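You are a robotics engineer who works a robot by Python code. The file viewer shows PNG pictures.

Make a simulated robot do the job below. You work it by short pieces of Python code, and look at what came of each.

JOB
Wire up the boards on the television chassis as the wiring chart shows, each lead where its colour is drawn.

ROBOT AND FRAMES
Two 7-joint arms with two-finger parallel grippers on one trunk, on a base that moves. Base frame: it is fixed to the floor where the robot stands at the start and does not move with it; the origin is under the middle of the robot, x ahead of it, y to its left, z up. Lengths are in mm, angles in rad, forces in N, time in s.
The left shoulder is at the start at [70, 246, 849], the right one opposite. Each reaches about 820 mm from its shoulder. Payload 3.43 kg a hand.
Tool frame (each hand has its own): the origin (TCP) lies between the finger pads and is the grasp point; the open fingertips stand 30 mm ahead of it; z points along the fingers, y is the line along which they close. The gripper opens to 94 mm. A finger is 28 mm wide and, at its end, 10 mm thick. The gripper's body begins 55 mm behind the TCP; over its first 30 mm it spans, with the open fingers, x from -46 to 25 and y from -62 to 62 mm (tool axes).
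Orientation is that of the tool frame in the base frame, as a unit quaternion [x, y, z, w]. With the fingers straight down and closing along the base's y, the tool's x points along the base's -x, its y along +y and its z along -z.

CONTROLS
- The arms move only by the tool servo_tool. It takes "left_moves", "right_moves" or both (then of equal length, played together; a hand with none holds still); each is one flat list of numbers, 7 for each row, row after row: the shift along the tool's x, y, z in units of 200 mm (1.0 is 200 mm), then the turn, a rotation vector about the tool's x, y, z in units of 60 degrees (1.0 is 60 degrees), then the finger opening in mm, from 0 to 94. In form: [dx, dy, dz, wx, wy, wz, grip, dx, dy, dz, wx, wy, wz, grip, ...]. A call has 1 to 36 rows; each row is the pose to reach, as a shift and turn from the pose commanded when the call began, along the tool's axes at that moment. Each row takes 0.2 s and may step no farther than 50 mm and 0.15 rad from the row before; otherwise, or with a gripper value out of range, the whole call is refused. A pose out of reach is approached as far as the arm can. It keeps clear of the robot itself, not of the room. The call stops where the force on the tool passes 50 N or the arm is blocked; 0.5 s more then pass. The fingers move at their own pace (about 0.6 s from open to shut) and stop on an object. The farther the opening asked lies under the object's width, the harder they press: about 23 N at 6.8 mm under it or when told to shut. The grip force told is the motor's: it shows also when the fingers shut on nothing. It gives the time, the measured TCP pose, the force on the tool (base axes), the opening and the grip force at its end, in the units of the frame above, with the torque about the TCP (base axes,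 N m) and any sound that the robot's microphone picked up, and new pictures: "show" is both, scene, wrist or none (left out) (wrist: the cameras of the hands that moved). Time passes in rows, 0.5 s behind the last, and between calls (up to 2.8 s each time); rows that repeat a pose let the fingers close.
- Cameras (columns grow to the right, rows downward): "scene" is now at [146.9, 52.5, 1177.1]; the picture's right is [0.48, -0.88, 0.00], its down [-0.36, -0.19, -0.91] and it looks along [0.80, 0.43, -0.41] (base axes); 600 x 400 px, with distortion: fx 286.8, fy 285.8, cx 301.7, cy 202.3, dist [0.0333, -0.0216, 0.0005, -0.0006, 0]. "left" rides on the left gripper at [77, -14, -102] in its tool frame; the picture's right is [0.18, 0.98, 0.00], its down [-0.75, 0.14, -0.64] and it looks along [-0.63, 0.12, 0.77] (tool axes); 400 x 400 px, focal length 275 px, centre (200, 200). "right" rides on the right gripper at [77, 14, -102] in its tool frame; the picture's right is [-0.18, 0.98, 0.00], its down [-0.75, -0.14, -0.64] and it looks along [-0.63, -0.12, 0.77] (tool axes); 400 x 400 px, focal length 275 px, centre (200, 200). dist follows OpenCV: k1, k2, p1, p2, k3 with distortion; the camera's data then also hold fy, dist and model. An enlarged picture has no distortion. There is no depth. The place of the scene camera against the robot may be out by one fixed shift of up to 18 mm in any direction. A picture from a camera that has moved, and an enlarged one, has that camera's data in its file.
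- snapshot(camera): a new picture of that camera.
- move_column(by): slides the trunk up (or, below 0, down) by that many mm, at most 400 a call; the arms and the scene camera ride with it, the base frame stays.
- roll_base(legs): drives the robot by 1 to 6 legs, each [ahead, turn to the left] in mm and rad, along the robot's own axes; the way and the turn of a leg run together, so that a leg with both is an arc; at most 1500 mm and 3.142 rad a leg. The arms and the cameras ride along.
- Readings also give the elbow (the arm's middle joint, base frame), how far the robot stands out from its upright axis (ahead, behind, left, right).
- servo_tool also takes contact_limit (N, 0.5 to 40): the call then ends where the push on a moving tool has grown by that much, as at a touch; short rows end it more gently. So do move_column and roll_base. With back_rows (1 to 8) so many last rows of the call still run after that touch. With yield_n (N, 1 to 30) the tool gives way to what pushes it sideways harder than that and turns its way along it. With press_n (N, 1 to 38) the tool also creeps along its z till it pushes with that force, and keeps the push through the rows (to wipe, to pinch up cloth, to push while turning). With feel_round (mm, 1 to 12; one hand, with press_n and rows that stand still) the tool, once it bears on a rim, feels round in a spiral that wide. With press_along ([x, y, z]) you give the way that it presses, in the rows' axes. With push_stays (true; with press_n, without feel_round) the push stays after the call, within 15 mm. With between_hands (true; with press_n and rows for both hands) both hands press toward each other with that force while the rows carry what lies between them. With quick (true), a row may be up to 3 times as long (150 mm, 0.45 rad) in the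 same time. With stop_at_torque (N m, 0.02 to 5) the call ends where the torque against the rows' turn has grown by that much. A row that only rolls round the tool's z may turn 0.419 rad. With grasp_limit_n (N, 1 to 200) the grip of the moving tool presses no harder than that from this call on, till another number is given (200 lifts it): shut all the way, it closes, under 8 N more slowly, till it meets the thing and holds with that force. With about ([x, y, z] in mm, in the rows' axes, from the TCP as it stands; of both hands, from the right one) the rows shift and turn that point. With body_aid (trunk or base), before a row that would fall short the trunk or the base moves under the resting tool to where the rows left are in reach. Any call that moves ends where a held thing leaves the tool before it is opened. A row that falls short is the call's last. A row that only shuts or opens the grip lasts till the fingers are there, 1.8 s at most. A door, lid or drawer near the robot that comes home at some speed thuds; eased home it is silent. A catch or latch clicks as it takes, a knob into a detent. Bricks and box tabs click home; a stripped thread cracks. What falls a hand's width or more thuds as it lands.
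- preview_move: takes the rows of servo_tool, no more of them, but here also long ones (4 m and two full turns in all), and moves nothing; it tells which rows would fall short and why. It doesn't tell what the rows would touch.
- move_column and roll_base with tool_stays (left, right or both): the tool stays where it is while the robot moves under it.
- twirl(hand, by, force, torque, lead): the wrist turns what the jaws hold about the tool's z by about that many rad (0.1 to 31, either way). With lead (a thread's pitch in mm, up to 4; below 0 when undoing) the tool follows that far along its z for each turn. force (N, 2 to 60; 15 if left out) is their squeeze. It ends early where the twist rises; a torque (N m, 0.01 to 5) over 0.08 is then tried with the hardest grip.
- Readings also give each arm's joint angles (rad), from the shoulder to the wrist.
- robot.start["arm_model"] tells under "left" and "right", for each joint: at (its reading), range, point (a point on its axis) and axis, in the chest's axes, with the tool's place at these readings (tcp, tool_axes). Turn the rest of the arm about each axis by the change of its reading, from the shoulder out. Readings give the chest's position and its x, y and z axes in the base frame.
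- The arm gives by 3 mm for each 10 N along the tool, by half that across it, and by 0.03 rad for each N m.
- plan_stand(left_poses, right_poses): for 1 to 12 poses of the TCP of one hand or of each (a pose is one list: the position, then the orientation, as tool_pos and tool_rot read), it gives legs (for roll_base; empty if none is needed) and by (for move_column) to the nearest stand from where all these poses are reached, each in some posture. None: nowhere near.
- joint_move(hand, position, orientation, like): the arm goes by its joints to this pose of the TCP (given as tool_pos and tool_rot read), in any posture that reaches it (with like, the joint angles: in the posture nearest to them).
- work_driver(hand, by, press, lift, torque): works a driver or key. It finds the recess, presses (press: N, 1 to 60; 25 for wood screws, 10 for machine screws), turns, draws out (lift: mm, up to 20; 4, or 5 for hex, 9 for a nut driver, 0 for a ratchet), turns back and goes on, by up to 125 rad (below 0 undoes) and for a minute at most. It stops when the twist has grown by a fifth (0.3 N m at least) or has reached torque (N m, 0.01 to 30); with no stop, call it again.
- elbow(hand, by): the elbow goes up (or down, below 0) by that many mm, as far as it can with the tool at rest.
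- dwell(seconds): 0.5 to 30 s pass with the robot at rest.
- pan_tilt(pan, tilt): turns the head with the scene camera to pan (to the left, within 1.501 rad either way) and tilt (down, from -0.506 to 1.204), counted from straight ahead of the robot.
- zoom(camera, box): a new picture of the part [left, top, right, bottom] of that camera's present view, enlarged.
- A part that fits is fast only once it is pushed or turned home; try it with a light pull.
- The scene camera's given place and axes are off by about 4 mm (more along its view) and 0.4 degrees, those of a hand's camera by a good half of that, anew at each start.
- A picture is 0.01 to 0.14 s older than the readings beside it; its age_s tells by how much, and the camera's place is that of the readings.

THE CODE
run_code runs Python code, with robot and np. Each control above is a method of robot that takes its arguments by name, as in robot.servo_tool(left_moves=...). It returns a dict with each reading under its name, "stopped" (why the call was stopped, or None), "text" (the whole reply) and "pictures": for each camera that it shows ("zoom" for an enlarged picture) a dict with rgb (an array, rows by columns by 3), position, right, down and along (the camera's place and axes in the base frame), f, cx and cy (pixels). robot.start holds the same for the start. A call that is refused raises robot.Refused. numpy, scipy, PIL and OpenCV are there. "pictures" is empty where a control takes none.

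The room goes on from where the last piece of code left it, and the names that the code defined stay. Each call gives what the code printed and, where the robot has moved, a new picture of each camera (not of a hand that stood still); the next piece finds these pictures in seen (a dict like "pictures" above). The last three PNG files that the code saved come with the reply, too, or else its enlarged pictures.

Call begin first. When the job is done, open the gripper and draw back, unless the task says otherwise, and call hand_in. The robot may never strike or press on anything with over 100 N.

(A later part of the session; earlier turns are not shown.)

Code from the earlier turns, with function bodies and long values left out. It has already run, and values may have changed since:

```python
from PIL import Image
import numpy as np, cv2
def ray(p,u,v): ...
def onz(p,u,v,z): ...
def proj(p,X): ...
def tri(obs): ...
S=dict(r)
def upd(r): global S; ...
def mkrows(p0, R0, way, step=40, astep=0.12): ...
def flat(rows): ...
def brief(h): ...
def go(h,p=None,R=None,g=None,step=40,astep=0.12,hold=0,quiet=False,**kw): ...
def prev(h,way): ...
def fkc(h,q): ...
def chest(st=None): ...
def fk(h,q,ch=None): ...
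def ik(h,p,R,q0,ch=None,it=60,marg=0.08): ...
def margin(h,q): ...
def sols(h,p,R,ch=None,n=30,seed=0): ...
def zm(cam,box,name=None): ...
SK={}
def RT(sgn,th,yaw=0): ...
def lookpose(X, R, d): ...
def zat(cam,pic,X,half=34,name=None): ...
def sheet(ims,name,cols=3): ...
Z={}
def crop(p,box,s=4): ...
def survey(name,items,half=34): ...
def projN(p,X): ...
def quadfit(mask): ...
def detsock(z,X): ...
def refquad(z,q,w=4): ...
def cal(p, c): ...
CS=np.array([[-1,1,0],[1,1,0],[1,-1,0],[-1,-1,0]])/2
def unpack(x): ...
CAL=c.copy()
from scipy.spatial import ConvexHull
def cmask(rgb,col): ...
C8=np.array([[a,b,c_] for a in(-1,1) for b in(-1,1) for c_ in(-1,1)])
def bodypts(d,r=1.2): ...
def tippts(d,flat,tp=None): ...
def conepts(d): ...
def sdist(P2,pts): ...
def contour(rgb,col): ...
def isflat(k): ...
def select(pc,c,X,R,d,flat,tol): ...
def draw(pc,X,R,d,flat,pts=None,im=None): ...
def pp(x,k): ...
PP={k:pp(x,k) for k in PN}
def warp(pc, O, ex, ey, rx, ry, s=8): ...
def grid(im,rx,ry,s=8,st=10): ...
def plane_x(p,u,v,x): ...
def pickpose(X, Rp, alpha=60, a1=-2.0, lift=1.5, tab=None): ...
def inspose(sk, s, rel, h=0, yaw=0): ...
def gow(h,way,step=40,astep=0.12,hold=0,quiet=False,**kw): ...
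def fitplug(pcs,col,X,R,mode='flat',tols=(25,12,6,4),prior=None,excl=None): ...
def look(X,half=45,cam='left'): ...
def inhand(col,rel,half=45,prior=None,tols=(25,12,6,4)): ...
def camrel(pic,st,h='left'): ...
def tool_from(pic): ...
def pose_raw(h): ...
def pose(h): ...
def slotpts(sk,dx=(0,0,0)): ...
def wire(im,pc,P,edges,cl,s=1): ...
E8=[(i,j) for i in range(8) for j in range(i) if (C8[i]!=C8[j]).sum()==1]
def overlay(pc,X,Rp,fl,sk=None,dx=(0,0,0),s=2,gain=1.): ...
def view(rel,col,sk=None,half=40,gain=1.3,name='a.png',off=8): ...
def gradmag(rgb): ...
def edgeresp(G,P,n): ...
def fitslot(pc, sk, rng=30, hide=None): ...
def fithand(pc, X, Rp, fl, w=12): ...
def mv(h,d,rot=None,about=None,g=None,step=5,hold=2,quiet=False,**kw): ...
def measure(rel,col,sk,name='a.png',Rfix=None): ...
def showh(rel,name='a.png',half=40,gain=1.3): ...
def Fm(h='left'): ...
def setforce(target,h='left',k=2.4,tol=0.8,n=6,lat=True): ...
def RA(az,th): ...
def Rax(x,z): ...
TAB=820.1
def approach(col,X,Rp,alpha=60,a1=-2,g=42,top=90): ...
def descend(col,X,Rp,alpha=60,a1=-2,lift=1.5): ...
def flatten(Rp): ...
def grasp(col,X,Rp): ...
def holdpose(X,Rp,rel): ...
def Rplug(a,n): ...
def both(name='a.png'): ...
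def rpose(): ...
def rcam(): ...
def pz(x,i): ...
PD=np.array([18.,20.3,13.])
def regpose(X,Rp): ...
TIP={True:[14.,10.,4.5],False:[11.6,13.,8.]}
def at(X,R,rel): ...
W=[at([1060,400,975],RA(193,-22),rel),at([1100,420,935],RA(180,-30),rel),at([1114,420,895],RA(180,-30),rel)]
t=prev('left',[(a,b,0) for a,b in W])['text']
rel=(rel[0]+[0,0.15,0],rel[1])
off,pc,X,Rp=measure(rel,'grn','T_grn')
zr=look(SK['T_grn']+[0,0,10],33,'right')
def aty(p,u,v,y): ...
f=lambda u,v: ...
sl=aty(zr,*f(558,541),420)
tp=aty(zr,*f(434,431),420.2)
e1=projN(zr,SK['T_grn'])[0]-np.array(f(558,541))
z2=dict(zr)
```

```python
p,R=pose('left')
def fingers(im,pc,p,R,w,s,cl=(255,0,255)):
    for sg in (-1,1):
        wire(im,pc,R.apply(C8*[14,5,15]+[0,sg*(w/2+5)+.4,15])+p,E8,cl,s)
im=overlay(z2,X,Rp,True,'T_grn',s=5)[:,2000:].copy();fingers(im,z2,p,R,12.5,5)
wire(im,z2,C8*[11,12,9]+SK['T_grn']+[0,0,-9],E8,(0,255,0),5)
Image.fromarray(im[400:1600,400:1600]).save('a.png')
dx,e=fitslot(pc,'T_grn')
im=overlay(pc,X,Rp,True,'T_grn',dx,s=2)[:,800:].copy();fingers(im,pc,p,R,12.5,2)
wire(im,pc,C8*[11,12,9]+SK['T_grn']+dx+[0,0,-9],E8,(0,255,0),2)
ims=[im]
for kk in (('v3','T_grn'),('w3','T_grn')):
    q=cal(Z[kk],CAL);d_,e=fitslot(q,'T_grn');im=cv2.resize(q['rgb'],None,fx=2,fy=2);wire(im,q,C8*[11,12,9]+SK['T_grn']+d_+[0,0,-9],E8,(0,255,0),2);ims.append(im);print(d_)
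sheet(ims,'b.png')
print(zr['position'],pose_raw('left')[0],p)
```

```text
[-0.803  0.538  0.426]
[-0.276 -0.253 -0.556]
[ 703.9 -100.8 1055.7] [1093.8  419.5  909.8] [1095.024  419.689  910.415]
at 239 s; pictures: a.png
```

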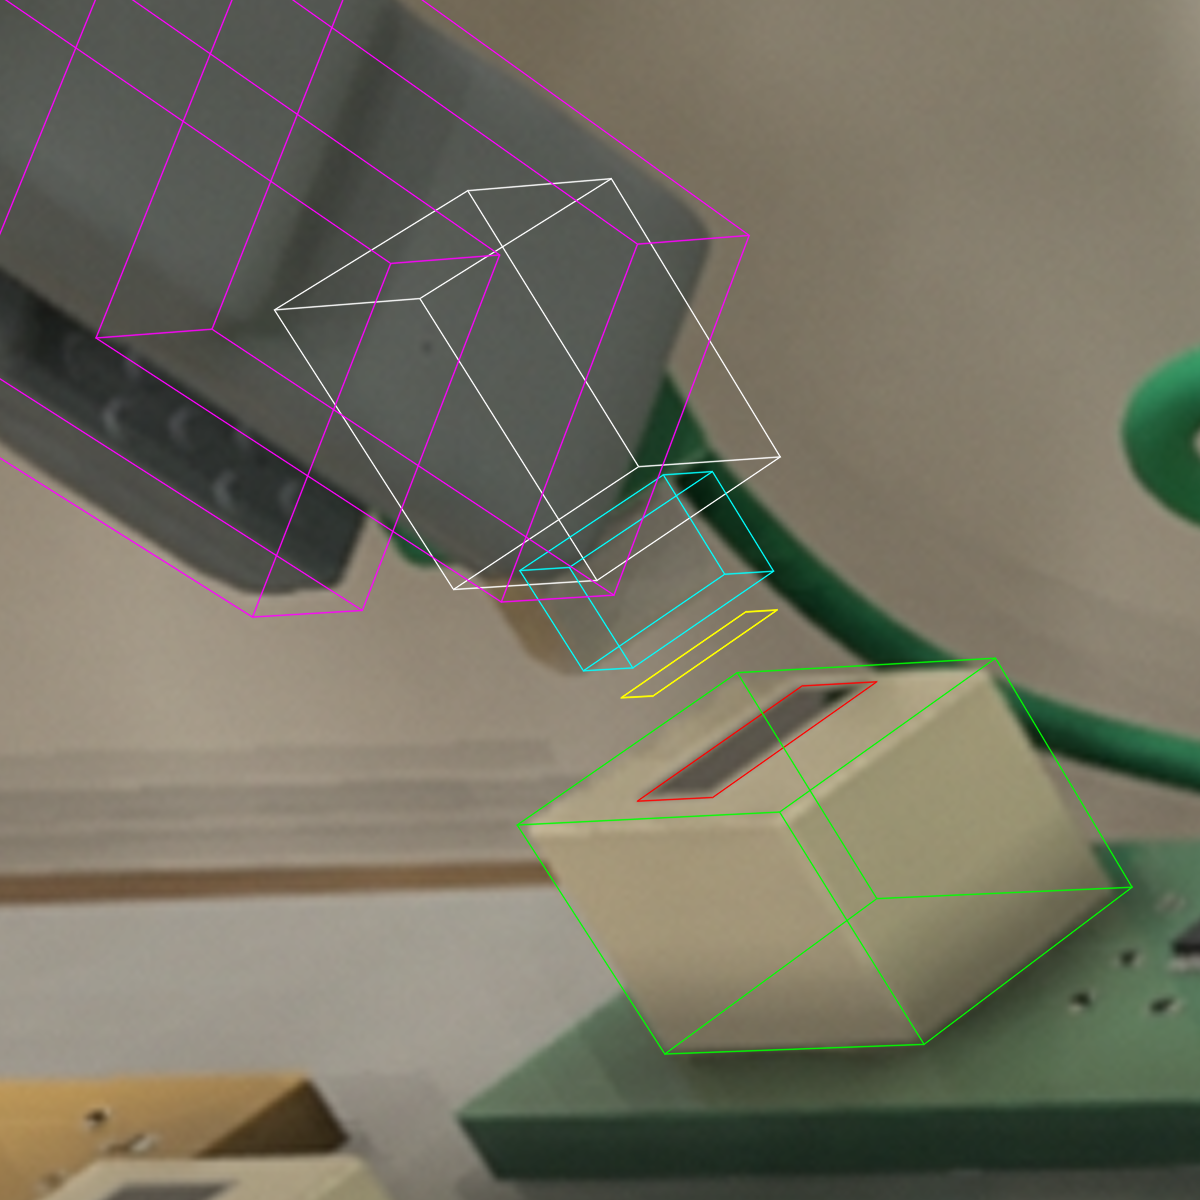

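```python
los=X-pc['position'];los/=np.linalg.norm(los)
rel=(rel[0]-R.inv().apply(los)*3.5,rel[1])
mv('left',[4.2,0.3,-6.5],step=2,contact_limit=3)
def side(sk,off,Rp,fl,name='b.png',cam='right',s=5,hw=80):
    z=look(SK[sk]+[0,0,5],33,cam);dx=np.zeros(3)
    im=z['rgb'].astype(np.float32);G=gradmag(z['rgb'])
    # align the socket by its box outline and slot frame
    P=[];N=[]
    top=projN(z,CS*[21.6,23.6,0]+SK[sk]);sl=projN(z,slotpts(sk))
    hullp=projN(z,C8*[10.8,11.8,9]+SK[sk]+[0,0,-9]);hp=hullp[ConvexHull(hullp).vertices]
    for q in (top,sl,hp):
        for i in range(len(q)):
            a,b=q[i],q[(i+1)%len(q)];d=b-a;n=np.array([-d[1],d[0]])/np.linalg.norm(d)
            for t in np.linspace(.15,.85,8): P.append(a+t*d);N.append(n)
    P=np.array(P);N=np.array(N);best=np.zeros(2)
    for rg,st in ((45,1.),(1.5,.2)):
        sh=best+np.array([[u,v] for u in np.arange(-rg,rg+.01,st) for v in np.arange(-rg,rg+.01,st)])
        Q=P[None]+sh[:,None];e=np.minimum(edgeresp(G,Q,np.broadcast_to(N,Q.shape)),0.08).mean(1);best=sh[e.argmax()]
    z=dict(z);z['cx']+=best[0];z['cy']+=best[1]
    Xp=SK[sk]+off-Rp.apply([0,PD[1]/2+TIP[fl][1],0])
    im=overlay(z,Xp,Rp,fl,sk,s=s,gain=1.2);u,v=(projN(z,SK[sk]+[0,0,5])[0]*s).astype(int);W=im.shape[1]//2;h=hw*s
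    u=np.clip(u,h,W-h);v=np.clip(v,h,im.shape[0]-h)
    Image.fromarray(np.hstack([im[v-h:v+h,u-h:u+h],im[v-h:v+h,W+u-h:W+u+h]])).save(name)
    z['org']=(u-h,v-h,s);return z
off,pc,X,Rp=measure(rel,'grn','T_grn')
zr=side('T_grn',np.array([0,0,4.1]),Rp,True)
```

```text
left t 240.1 pos [1096.921  420.563  903.786] z [ 0.498  0.002 -0.867] y [-0.003  1.     0.001] F [-0.2, 1.0, -0.1] w 11.9 gf 22.9 elb [701.1, 514.7, 1184.6] stop None
    left_mean force: [0.11, -0.16, 0.07]
    right_mean force: [0.26, -0.31, 0.0]
slot dx [-2.905  1.361 -0.382] rms 0.79 tip-slot [ 1.777 -0.338  2.147] axis [ 0.003  0.    -1.   ] width [-1.    -0.003 -0.003]
at 240 s; pictures: scene, left, a.png, b.png
```

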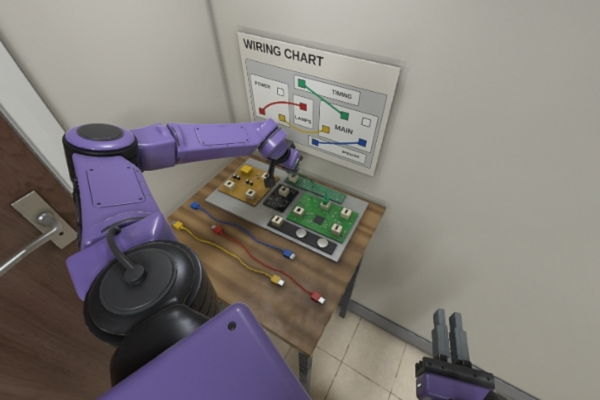

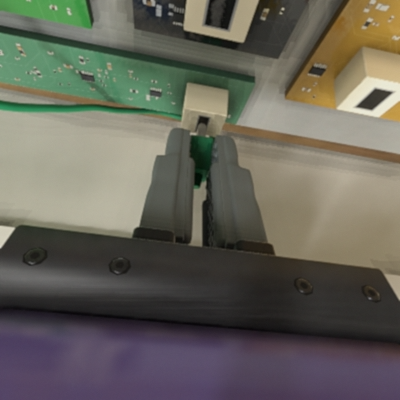

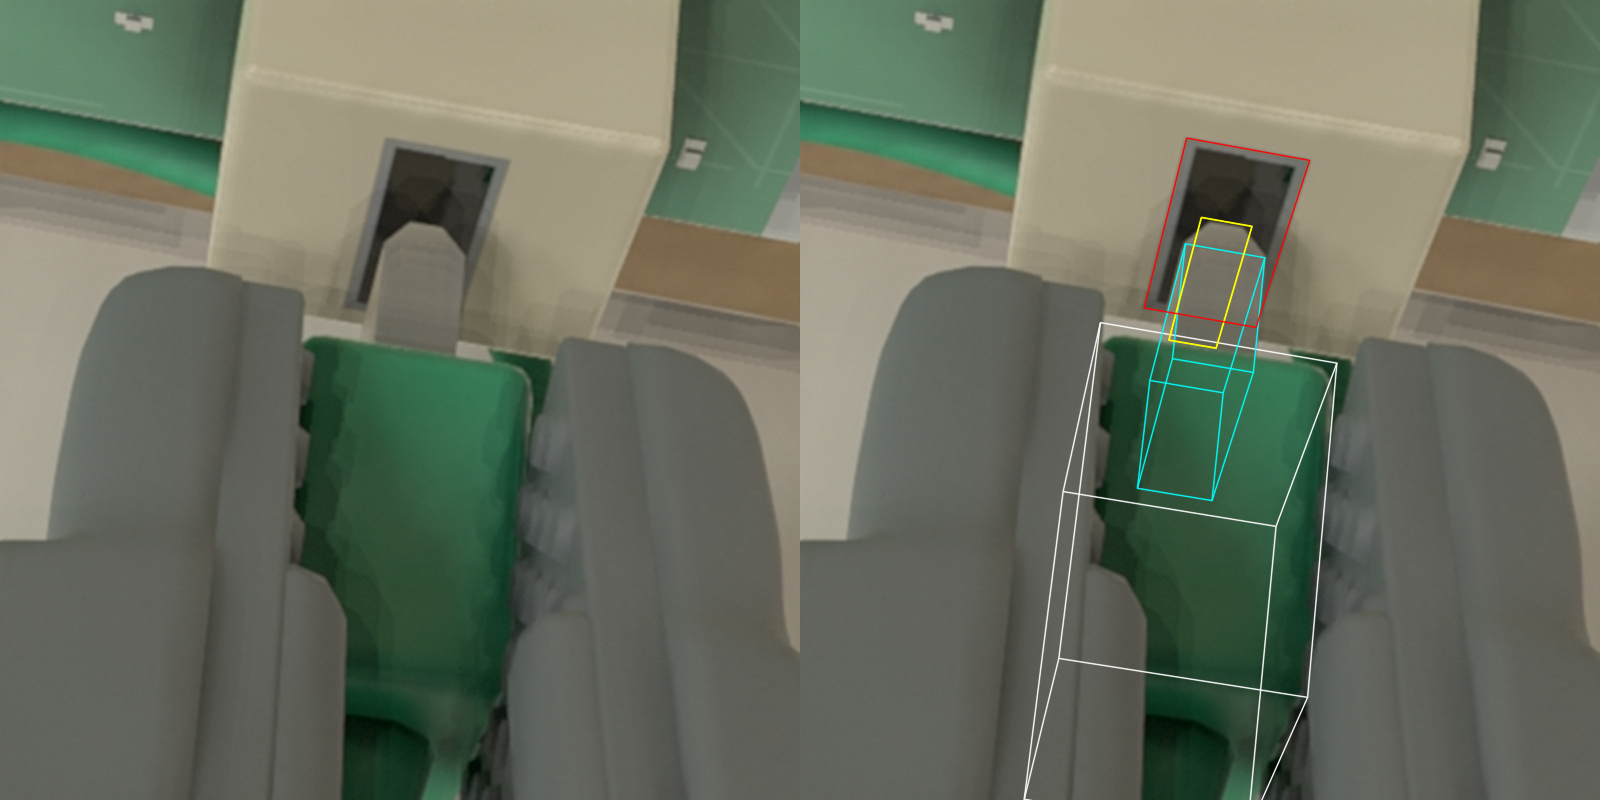

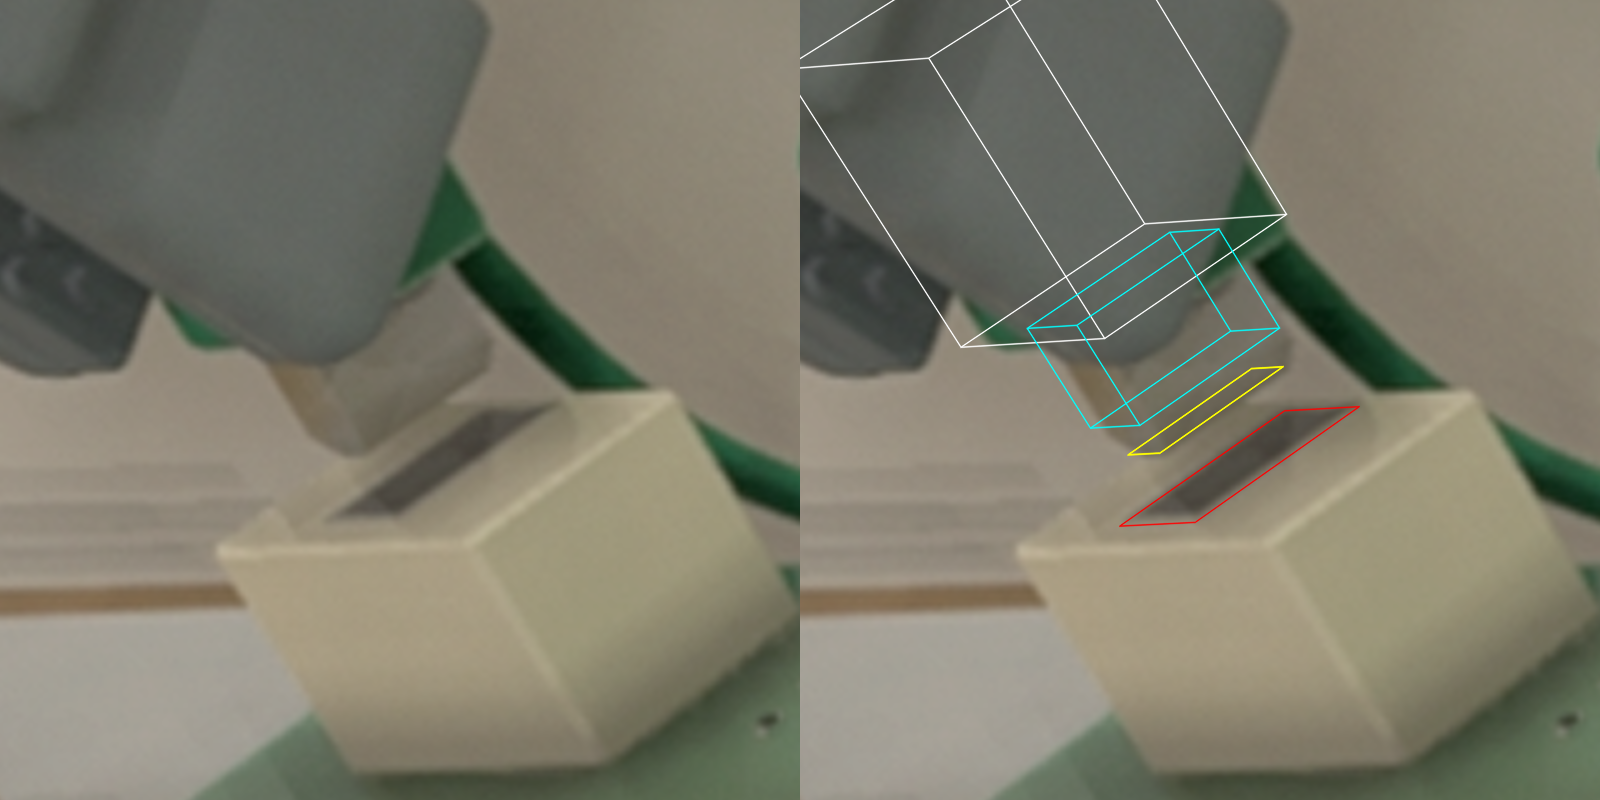

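```python
mv('left',[-0.2,0.35,-1])
r=mv('left',[0,0,-7],step=0.7,contact_limit=4)
showh(rel,'a.png');zr=side('T_grn',np.array([0,0,-3.]),Rp,True)
```

```text
left t 240.8 pos [1098.049  419.831  902.464] z [ 0.499  0.001 -0.867] y [0.001 1.    0.002] F [-0.2, 0.6, -0.2] w 11.9 gf 22.8 elb [705.4, 515.5, 1186.2] stop None
    left_mean force: [0.44, -0.09, -0.25]
    right_mean force: [-0.08, 0.3, 0.05]
left t 243.4 pos [1097.241  419.909  897.231] z [ 0.501  0.002 -0.865] y [0.    1.    0.003] F [-0.2, 0.1, 4.5] w 11.9 gf 22.9 elb [704.4, 513.7, 1183.9] stop None
    left_mean force: [0.0, 0.88, 2.55]
    right_mean force: [-0.11, -0.16, -0.2]
at 243 s; pictures: scene, right, left, a.png, b.png
```

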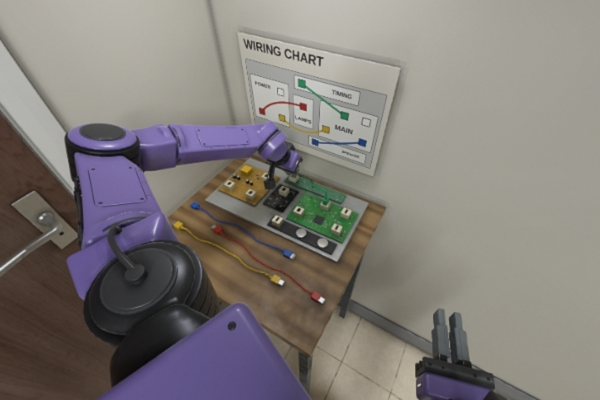

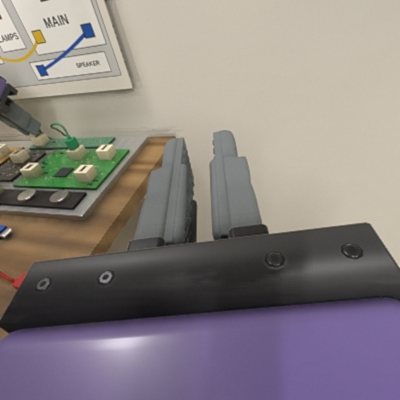

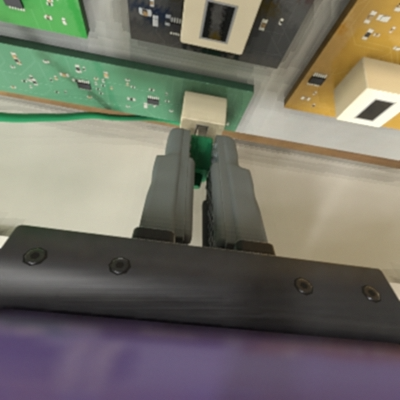

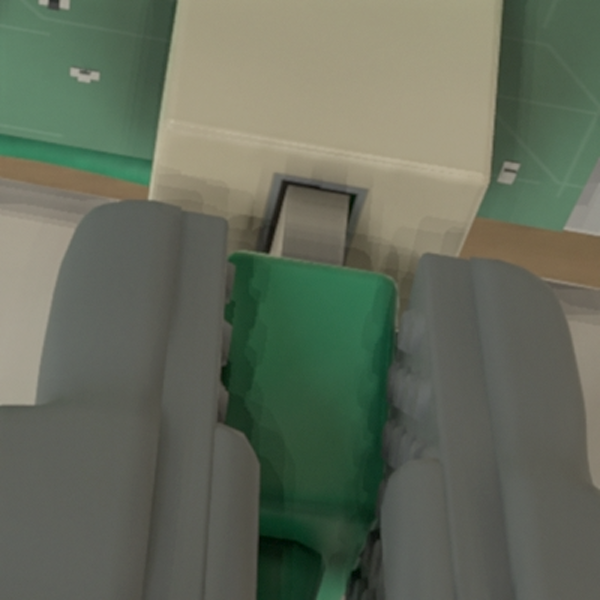

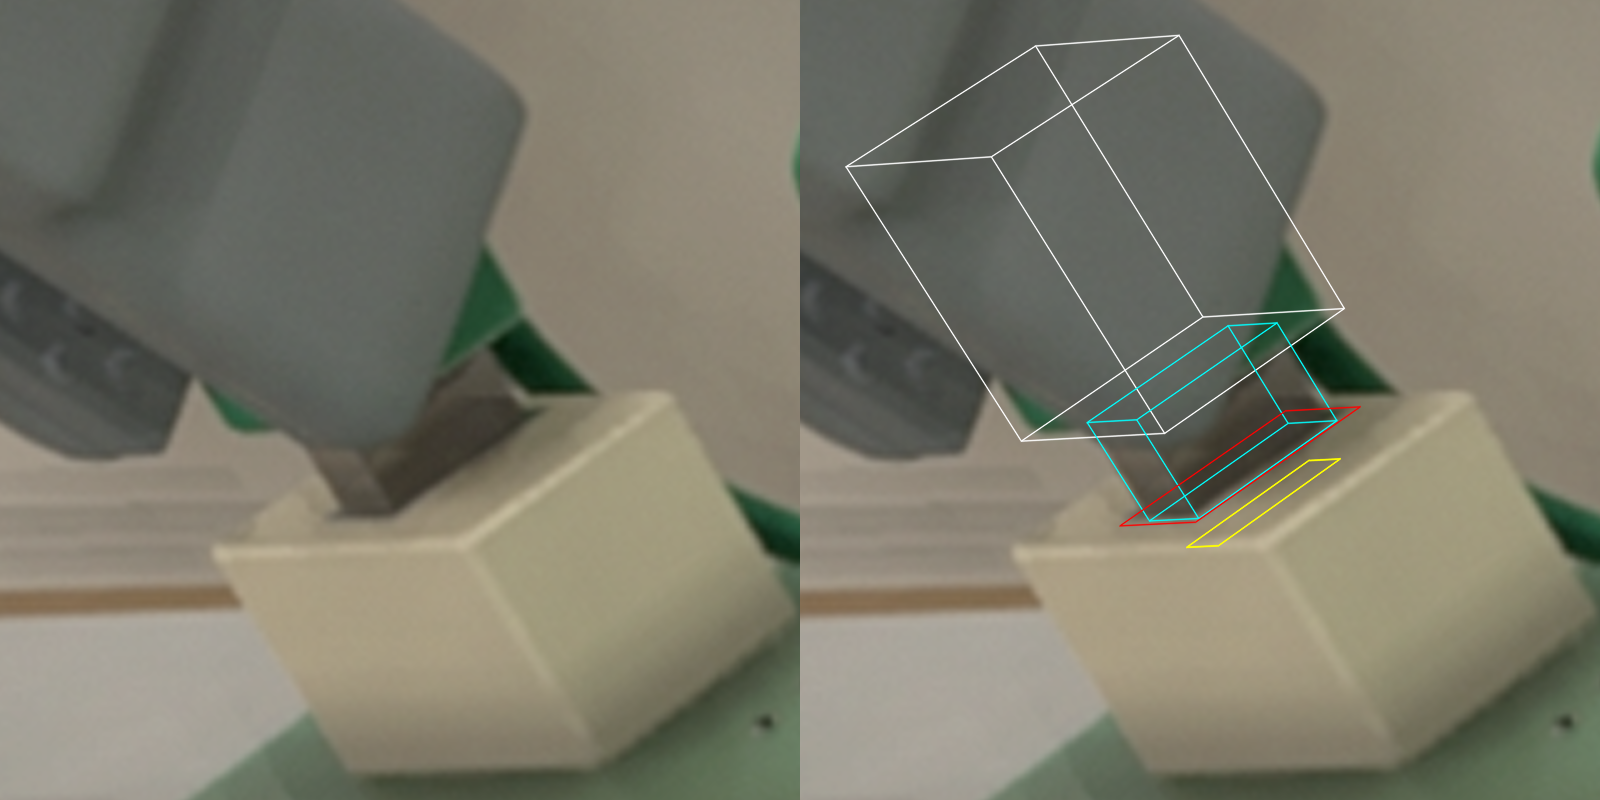

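```python
def push(rel,fmax=19,n=9,name='a.png'):
    ims=[]
    for i in range(n):
        r=mv('left',[0,0,-2.3],step=0.6,contact_limit=10,hold=3,quiet=True);F=Fm()
        p,R=pose('left');print(p,F,S['left_wrist_torque'],S['left_width'],r['stopped'],[l for l in r['text'].split('\n') if 'sound' in l or 'click' in l or 'heard' in l])
        ims.append(cv2.resize(showh(rel,None),(400,400)))
        if r['stopped'] or F[2]>fmax or np.hypot(*F[:2])>8: break
    sheet(ims,name,4)
push(rel)
zr=side('T_grn',np.array([0,0,-10.]),Rp,True)
```

```text
[1096.998  418.234  896.531] [-0.7   2.36  6.13] [0.06, -0.06, 0.04] 11.9 None []
[1097.603  419.561  894.016] [-0.43  2.32  8.64] [0.07, -0.12, 0.0] 11.9 None []
[1099.007  419.123  893.901] [-0.32  1.91 10.61] [0.05, -0.14, 0.03] 11.9 None []
[1097.634  418.386  891.285] [-0.17  1.86  8.7 ] [0.09, -0.15, 0.05] 11.9 None ['heard: snap']
[1097.598  418.694  889.888] [-0.36  2.49 10.64] [0.09, -0.16, 0.04] 11.9 None []
[1098.001  419.252  891.456] [-0.5   3.43 15.47] [0.1, -0.18, 0.08] 11.9 None []
[1096.902  419.322  888.825] [-0.54  3.85 19.31] [0.15, -0.23, 0.03] 11.9 None []
at 255 s; pictures: scene, right, left, a.png, b.png
```

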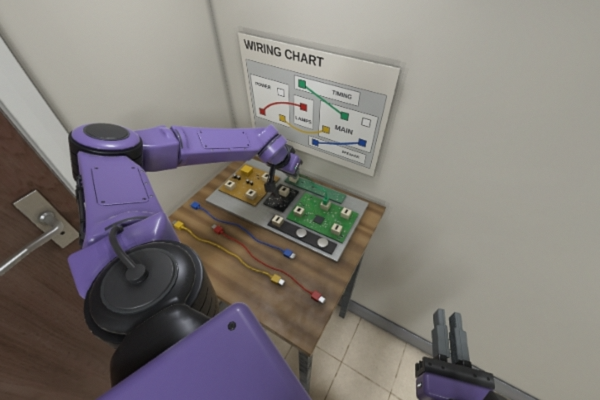

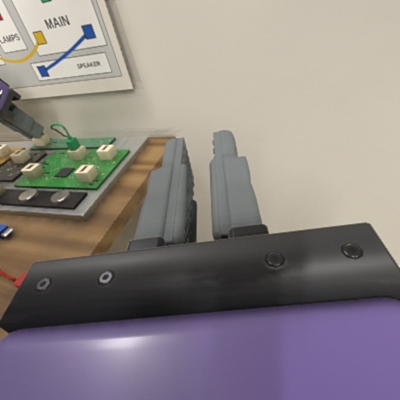

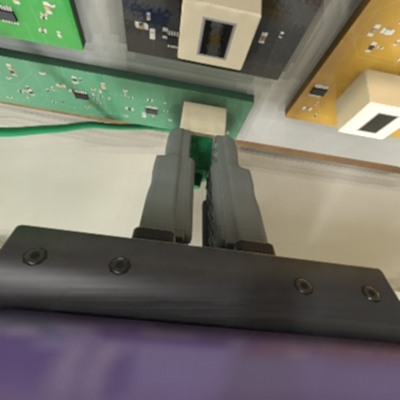

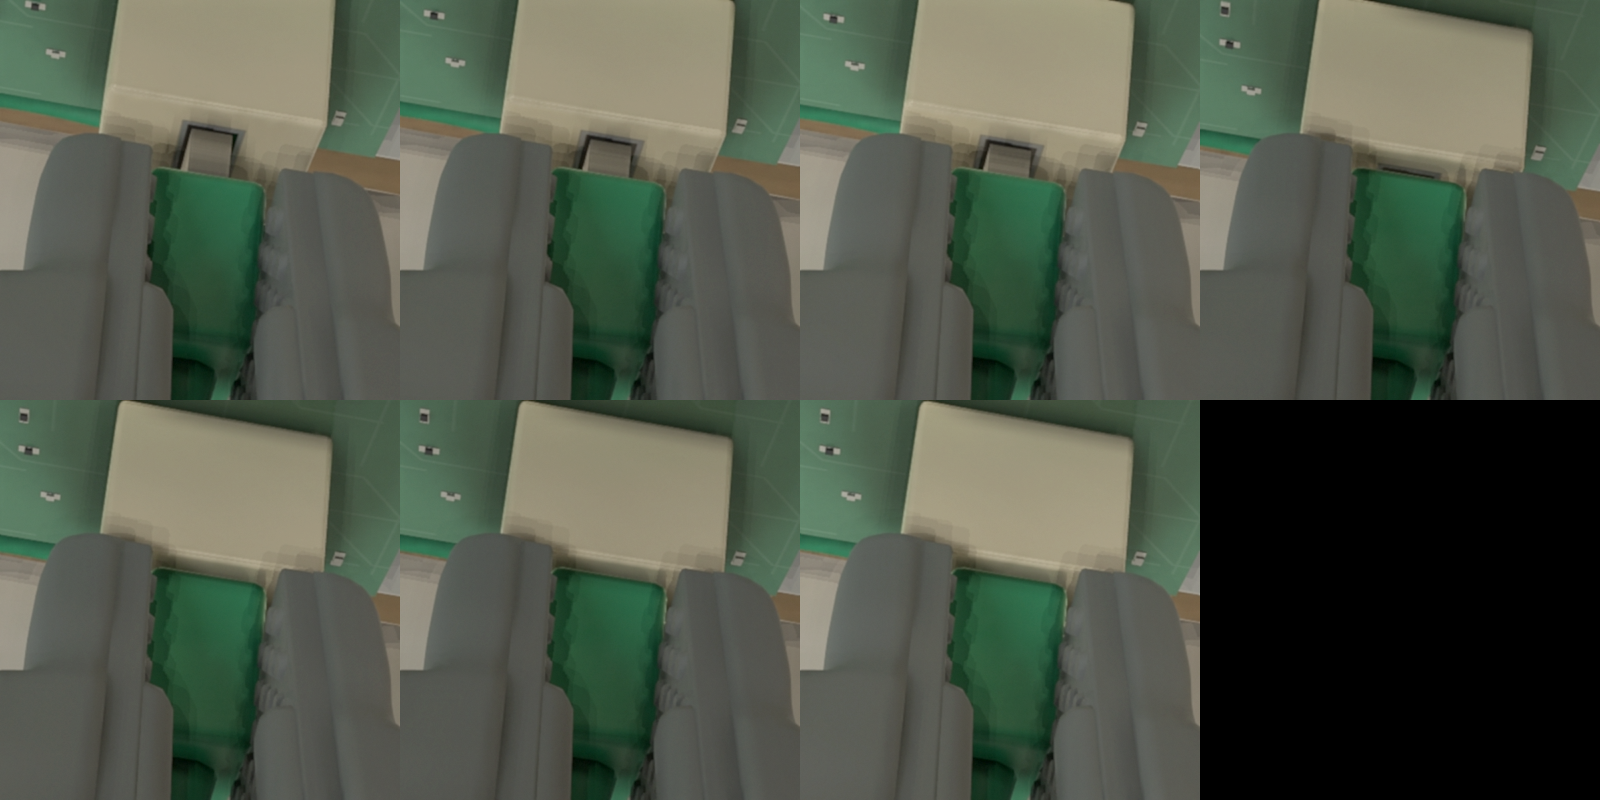

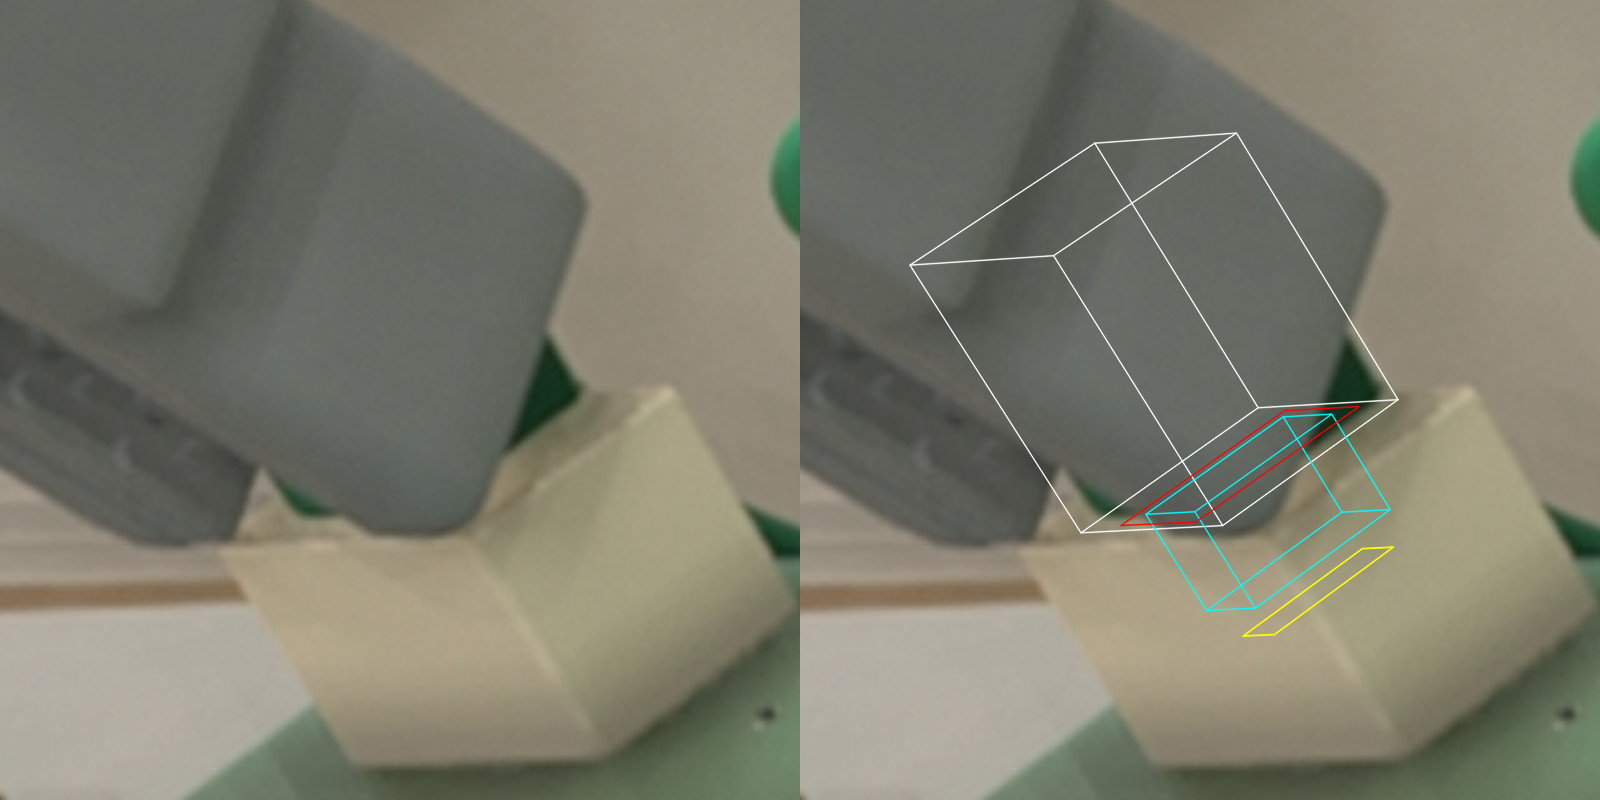

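```python
def heard(r): return [l for l in r['text'].split('\n') if 'heard' in l]
def setforce(target,h='left',k=2.4,tol=0.9,n=6):
    for i in range(n):
        F=Fm(h);e=F[2]-target
        if abs(e)<tol:break
        r=mv(h,[0,0,np.clip(e/k*0.85,-3,5)],step=1.0,hold=4,quiet=True);print('  F',Fm(h),heard(r))
setforce(0)
mv('left',[0,0,0],g=22,hold=3)
mv('left',[0,0,4],step=1.5)
z0=side('T_grn',np.array([0,0,-10.]),Rp,True,'a.png')
mv('left',[0,0,0],g=0,hold=5)
setforce(17);setforce(0);setforce(-3);setforce(2)
mv('left',[0,0,0],g=30,hold=3)
p,R=pose('left');mv('left',R.apply([0,0,-25])+[0,0,5],step=6)
z1=side('T_grn',np.array([0,0,-10.]),Rp,True,'b.png')
```

```text
F [ 0.03  2.44 10.75] []
  F [-0.2   1.79  4.05] []
  F [0.06 0.69 2.21] []
  F [-0.01  0.26  0.52] []
left t 261.8 pos [1098.067  419.906  888.917] z [ 0.5   -0.004 -0.866] y [ 0.008  1.    -0.   ] F [-0.3, 0.0, -0.1] w 22.2 gf 0.0 elb [706.0, 512.0, 1182.1] stop None
    left_mean force: [-0.11, -0.27, 0.05]
    right_mean force: [-0.09, 0.08, 0.3]
left t 262.9 pos [1099.    419.12  894.2 ] z [ 0.5   -0.005 -0.866] y [ 0.007  1.    -0.001] F [-0.2, -0.8, 0.0] w 22.2 gf 0.0 elb [706.2, 514.1, 1184.8] stop None
    left_mean force: [-0.03, 0.33, -0.27]
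    right_mean force: [-0.39, -0.02, -0.1]
left t 264.5 pos [1099.137  419.359  894.398] z [ 0.501 -0.004 -0.865] y [ 0.007  1.    -0.001] F [0.5, 1.3, 1.1] w 12.2 gf 23.1 elb [706.2, 514.1, 1184.8] stop None
    left_mean force: [0.03, 0.69, 0.7]
    right_mean force: [-0.05, -0.18, -0.21]
  F [0.18 1.03 5.9 ] []
  F [ 0.08  1.83 11.08] []
  F [-0.13  2.49 14.61] []
  F [-0.03  2.87 15.9 ] []
  F [-0.52  2.67 16.  ] []
  F [-0.52  2.73 16.39] []
  F [0.05 1.54 9.41] []
  F [0.41 0.47 2.89] []
  F [-0.04 -0.15  1.  ] []
  F [-0.13 -0.24  0.2 ] []
  F [-0.99 -1.04 -3.95] []
  F [-1.81 -0.68 -2.96] []
  F [1.3  0.67 1.49] []
left t 283.2 pos [1097.368  419.764  892.664] z [ 0.504 -0.003 -0.864] y [ 0.005  1.    -0.   ] F [0.4, 0.1, -0.1] w 30.0 gf 0.1 elb [705.2, 514.0, 1182.6] stop None
    left_mean force: [0.22, -0.03, 0.51]
    right_mean force: [0.01, -0.03, -0.04]
left t 284.7 pos [1085.213  419.247  918.861] z [ 0.504 -0.004 -0.864] y [ 0.009  1.    -0.   ] F [-0.6, -0.3, 0.8] w 30.0 gf 0.0 elb [684.4, 521.8, 1185.0] stop None
    left_mean force: [0.14, 0.13, 0.12]
    right_mean force: [-0.03, 0.13, 0.03]
at 285 s; pictures: scene, right, left, a.png, b.png
```

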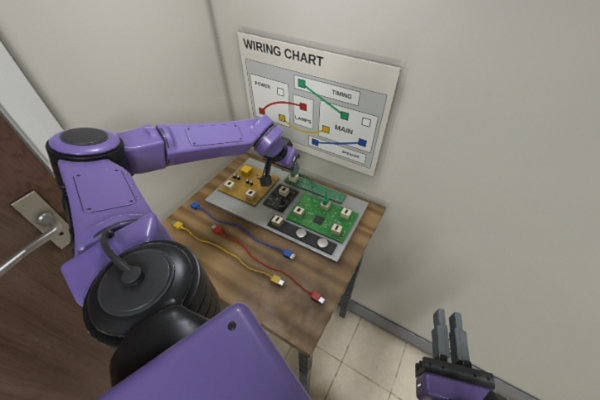

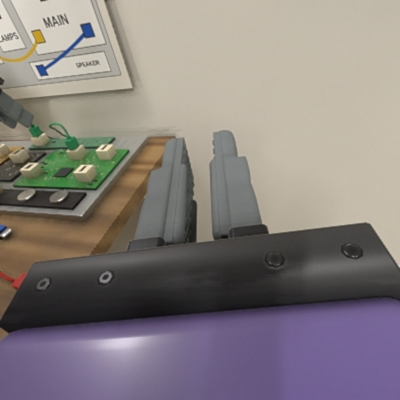

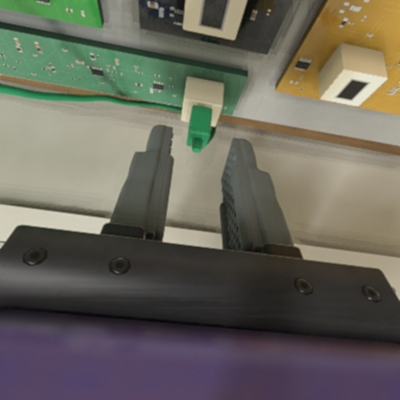

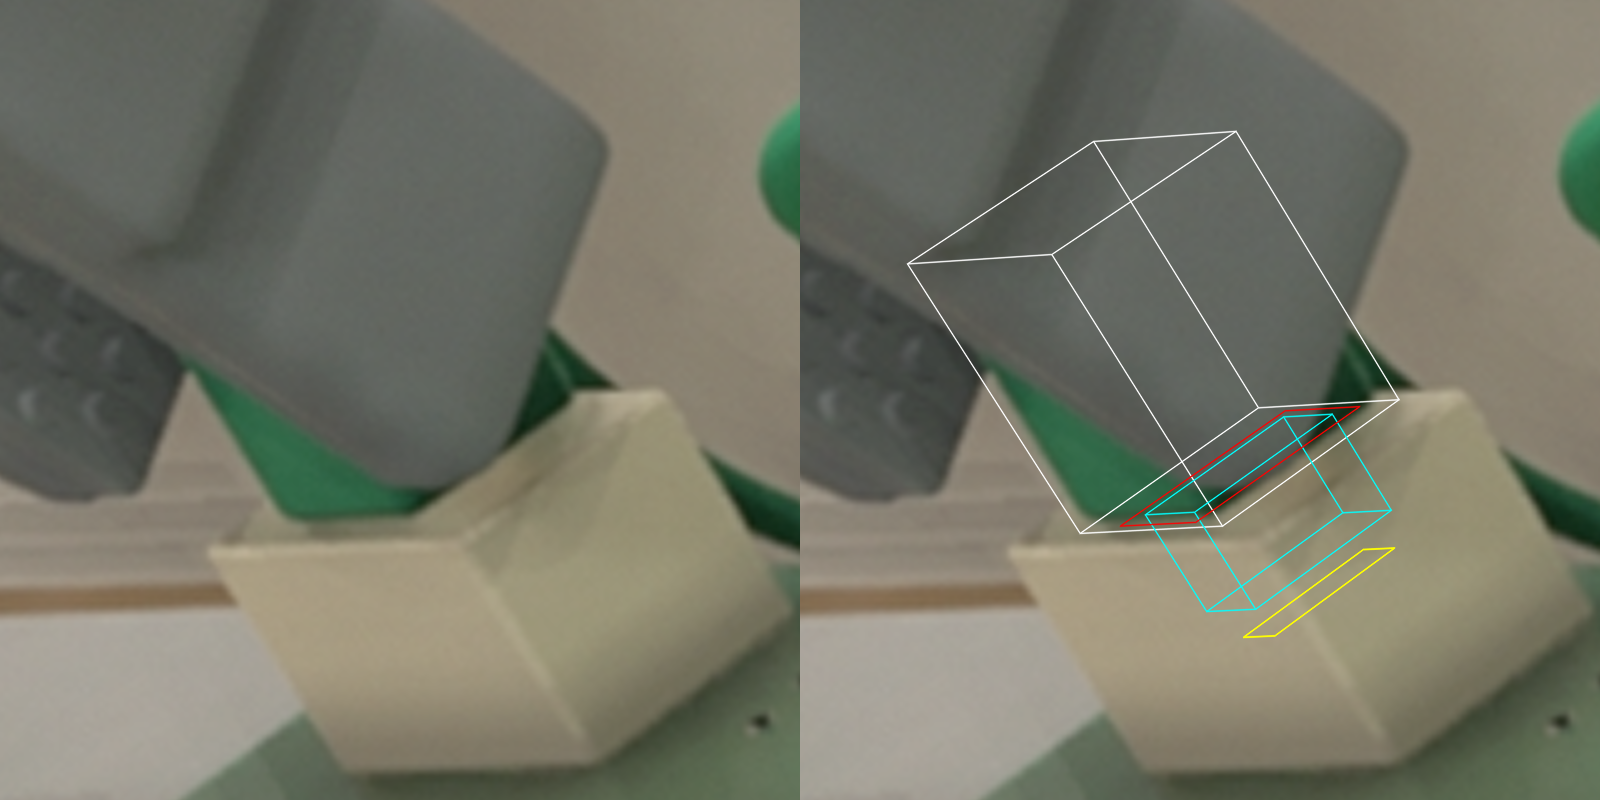

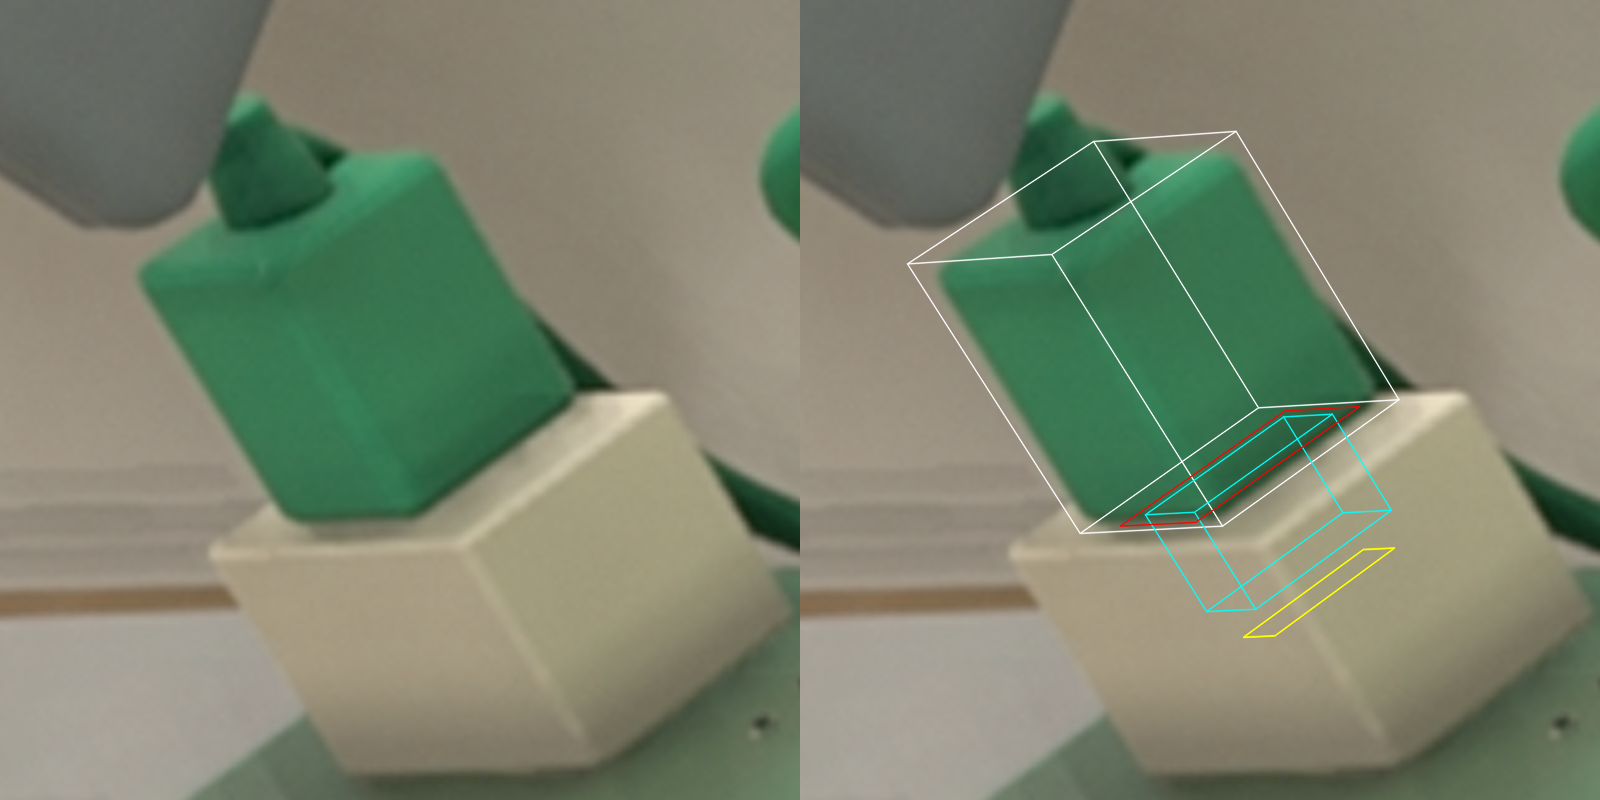

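```python
mv('left',[-50,0,70],step=15)
go('left',[980,400,1020],RA(215,-5),g=36,astep=0.08);print(S['left_joint angles'])
gow('left',[([930,380,1030],RA(270,5))]);print(S['left_joint angles'])
za=zm('scene',[200,130,400,290],'a.png')
p,R=pickpose(*PP['redL'],tab=TAB)
way=[([930,430,1030],RA(0,20),36),([880,470,1000],RA(60,40),36),(p+[0,0,90],R,36),(p,R,36),([845,590,1070],RA(85,55),0),([900,520,1030],RA(0,30),0),([960,540,980],RA(-90,0),0),([987,552,890],RA(-90,-30),0)]
print(prev('left',way)['text'])
```

```text
left t 286.4 pos [1033.597  419.55   989.05 ] z [ 0.504 -0.004 -0.864] y [0.008 1.    0.   ] F [0.5, 0.6, 0.1] w 30.0 gf 0.0 elb [624.5, 539.1, 1191.8] stop None
    left_mean force: [-0.78, 0.31, 0.03]
    right_mean force: [0.17, 0.1, -0.23]
left t 289.0 pos [ 980.941  399.465 1021.846] z [ 0.073  0.046 -0.996] y [-0.573  0.819 -0.004] F [-0.4, -0.7, 0.4] w 35.8 gf 0.1 elb [664.2, 530.0, 1195.8] stop None
[1.623, 1.768, 1.56, 1.892, 0.88, 1.915, -2.634]
left t 291.4 pos [ 932.558  380.751 1029.272] z [-0.001 -0.088 -0.996] y [-1.    -0.008  0.002] F [-0.1, -0.3, 0.5] w 35.8 gf 0.0 elb [627.1, 536.3, 1189.9] stop None
[1.67, 1.888, 1.552, 2.021, 1.007, 1.97, -1.679]
every row is in reach
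at 291 s; pictures: scene, left, a.png
```

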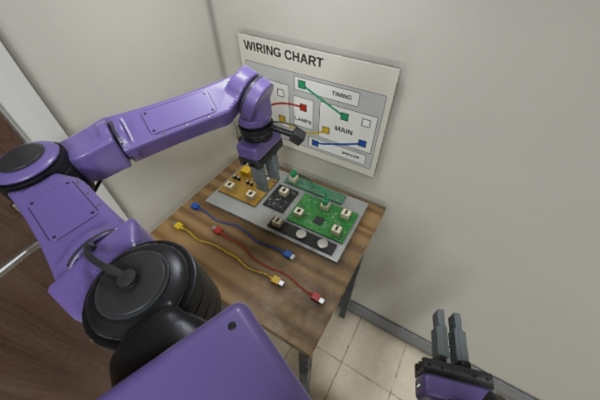

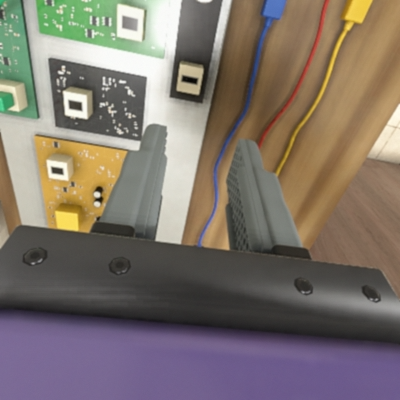

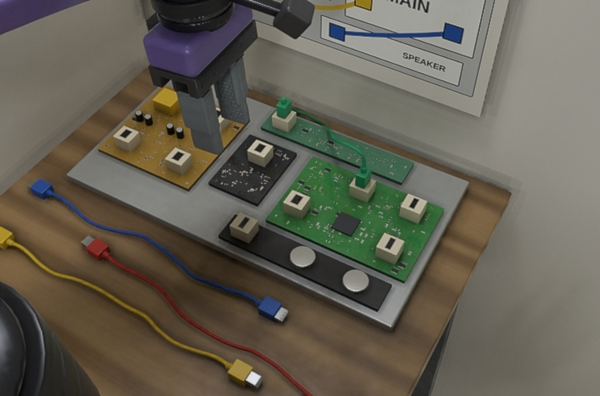

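```python
gow('left',[([930,430,1030],RA(0,20))],astep=0.1);print(S['left_joint angles'])
gow('left',[([880,470,1000],RA(60,40))],astep=0.1);print(S['left_joint angles'])
X,Rp,im=approach('red',*PP['redL'],60,-2.5,g=34)
sheet([im,zm('scene',[150,160,330,290])],'a.png')
```

```text
left t 295.2 pos [ 928.117  429.531 1030.644] z [ 0.341 -0.002 -0.94 ] y [-0.007 -1.    -0.001] F [0.3, 0.0, 0.2] w 35.8 gf 0.1 elb [551.9, 539.1, 1144.4] stop None
[1.897, 2.178, 1.414, 2.204, 0.808, 1.747, -0.126]
left t 298.1 pos [ 880.61   470.251 1000.677] z [ 0.323  0.558 -0.764] y [ 0.865 -0.501 -0.001] F [-0.3, -0.9, -1.0] w 35.8 gf 0.1 elb [532.9, 537.7, 1148.3] stop None
[1.805, 2.239, 1.225, 2.447, -0.012, 2.012, 0.972]
left t 300.0 pos [842.095 486.821 937.922] z [ 0.101  0.86  -0.501] y [ 0.993 -0.117 -0.002] F [-0.3, -0.5, -0.4] w 34.0 gf 0.1 elb [614.1, 539.6, 1180.2] stop None
left t 303.1 pos [842.326 486.303 879.479] z [ 0.101  0.859 -0.502] y [ 0.993 -0.118 -0.002] F [-0.1, -1.4, -0.3] w 34.0 gf 0.1 elb [653.5, 533.5, 1171.8] stop None
plug [845.497 508.142 826.486] a [ 0.114  0.994 -0.001] n [ 0.019 -0.001  1.   ] rms 0.67 [1.604, 1.78, 0.775, 2.201, -0.436, 2.33, 1.677]
at 303 s; pictures: scene, left, a.png
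```

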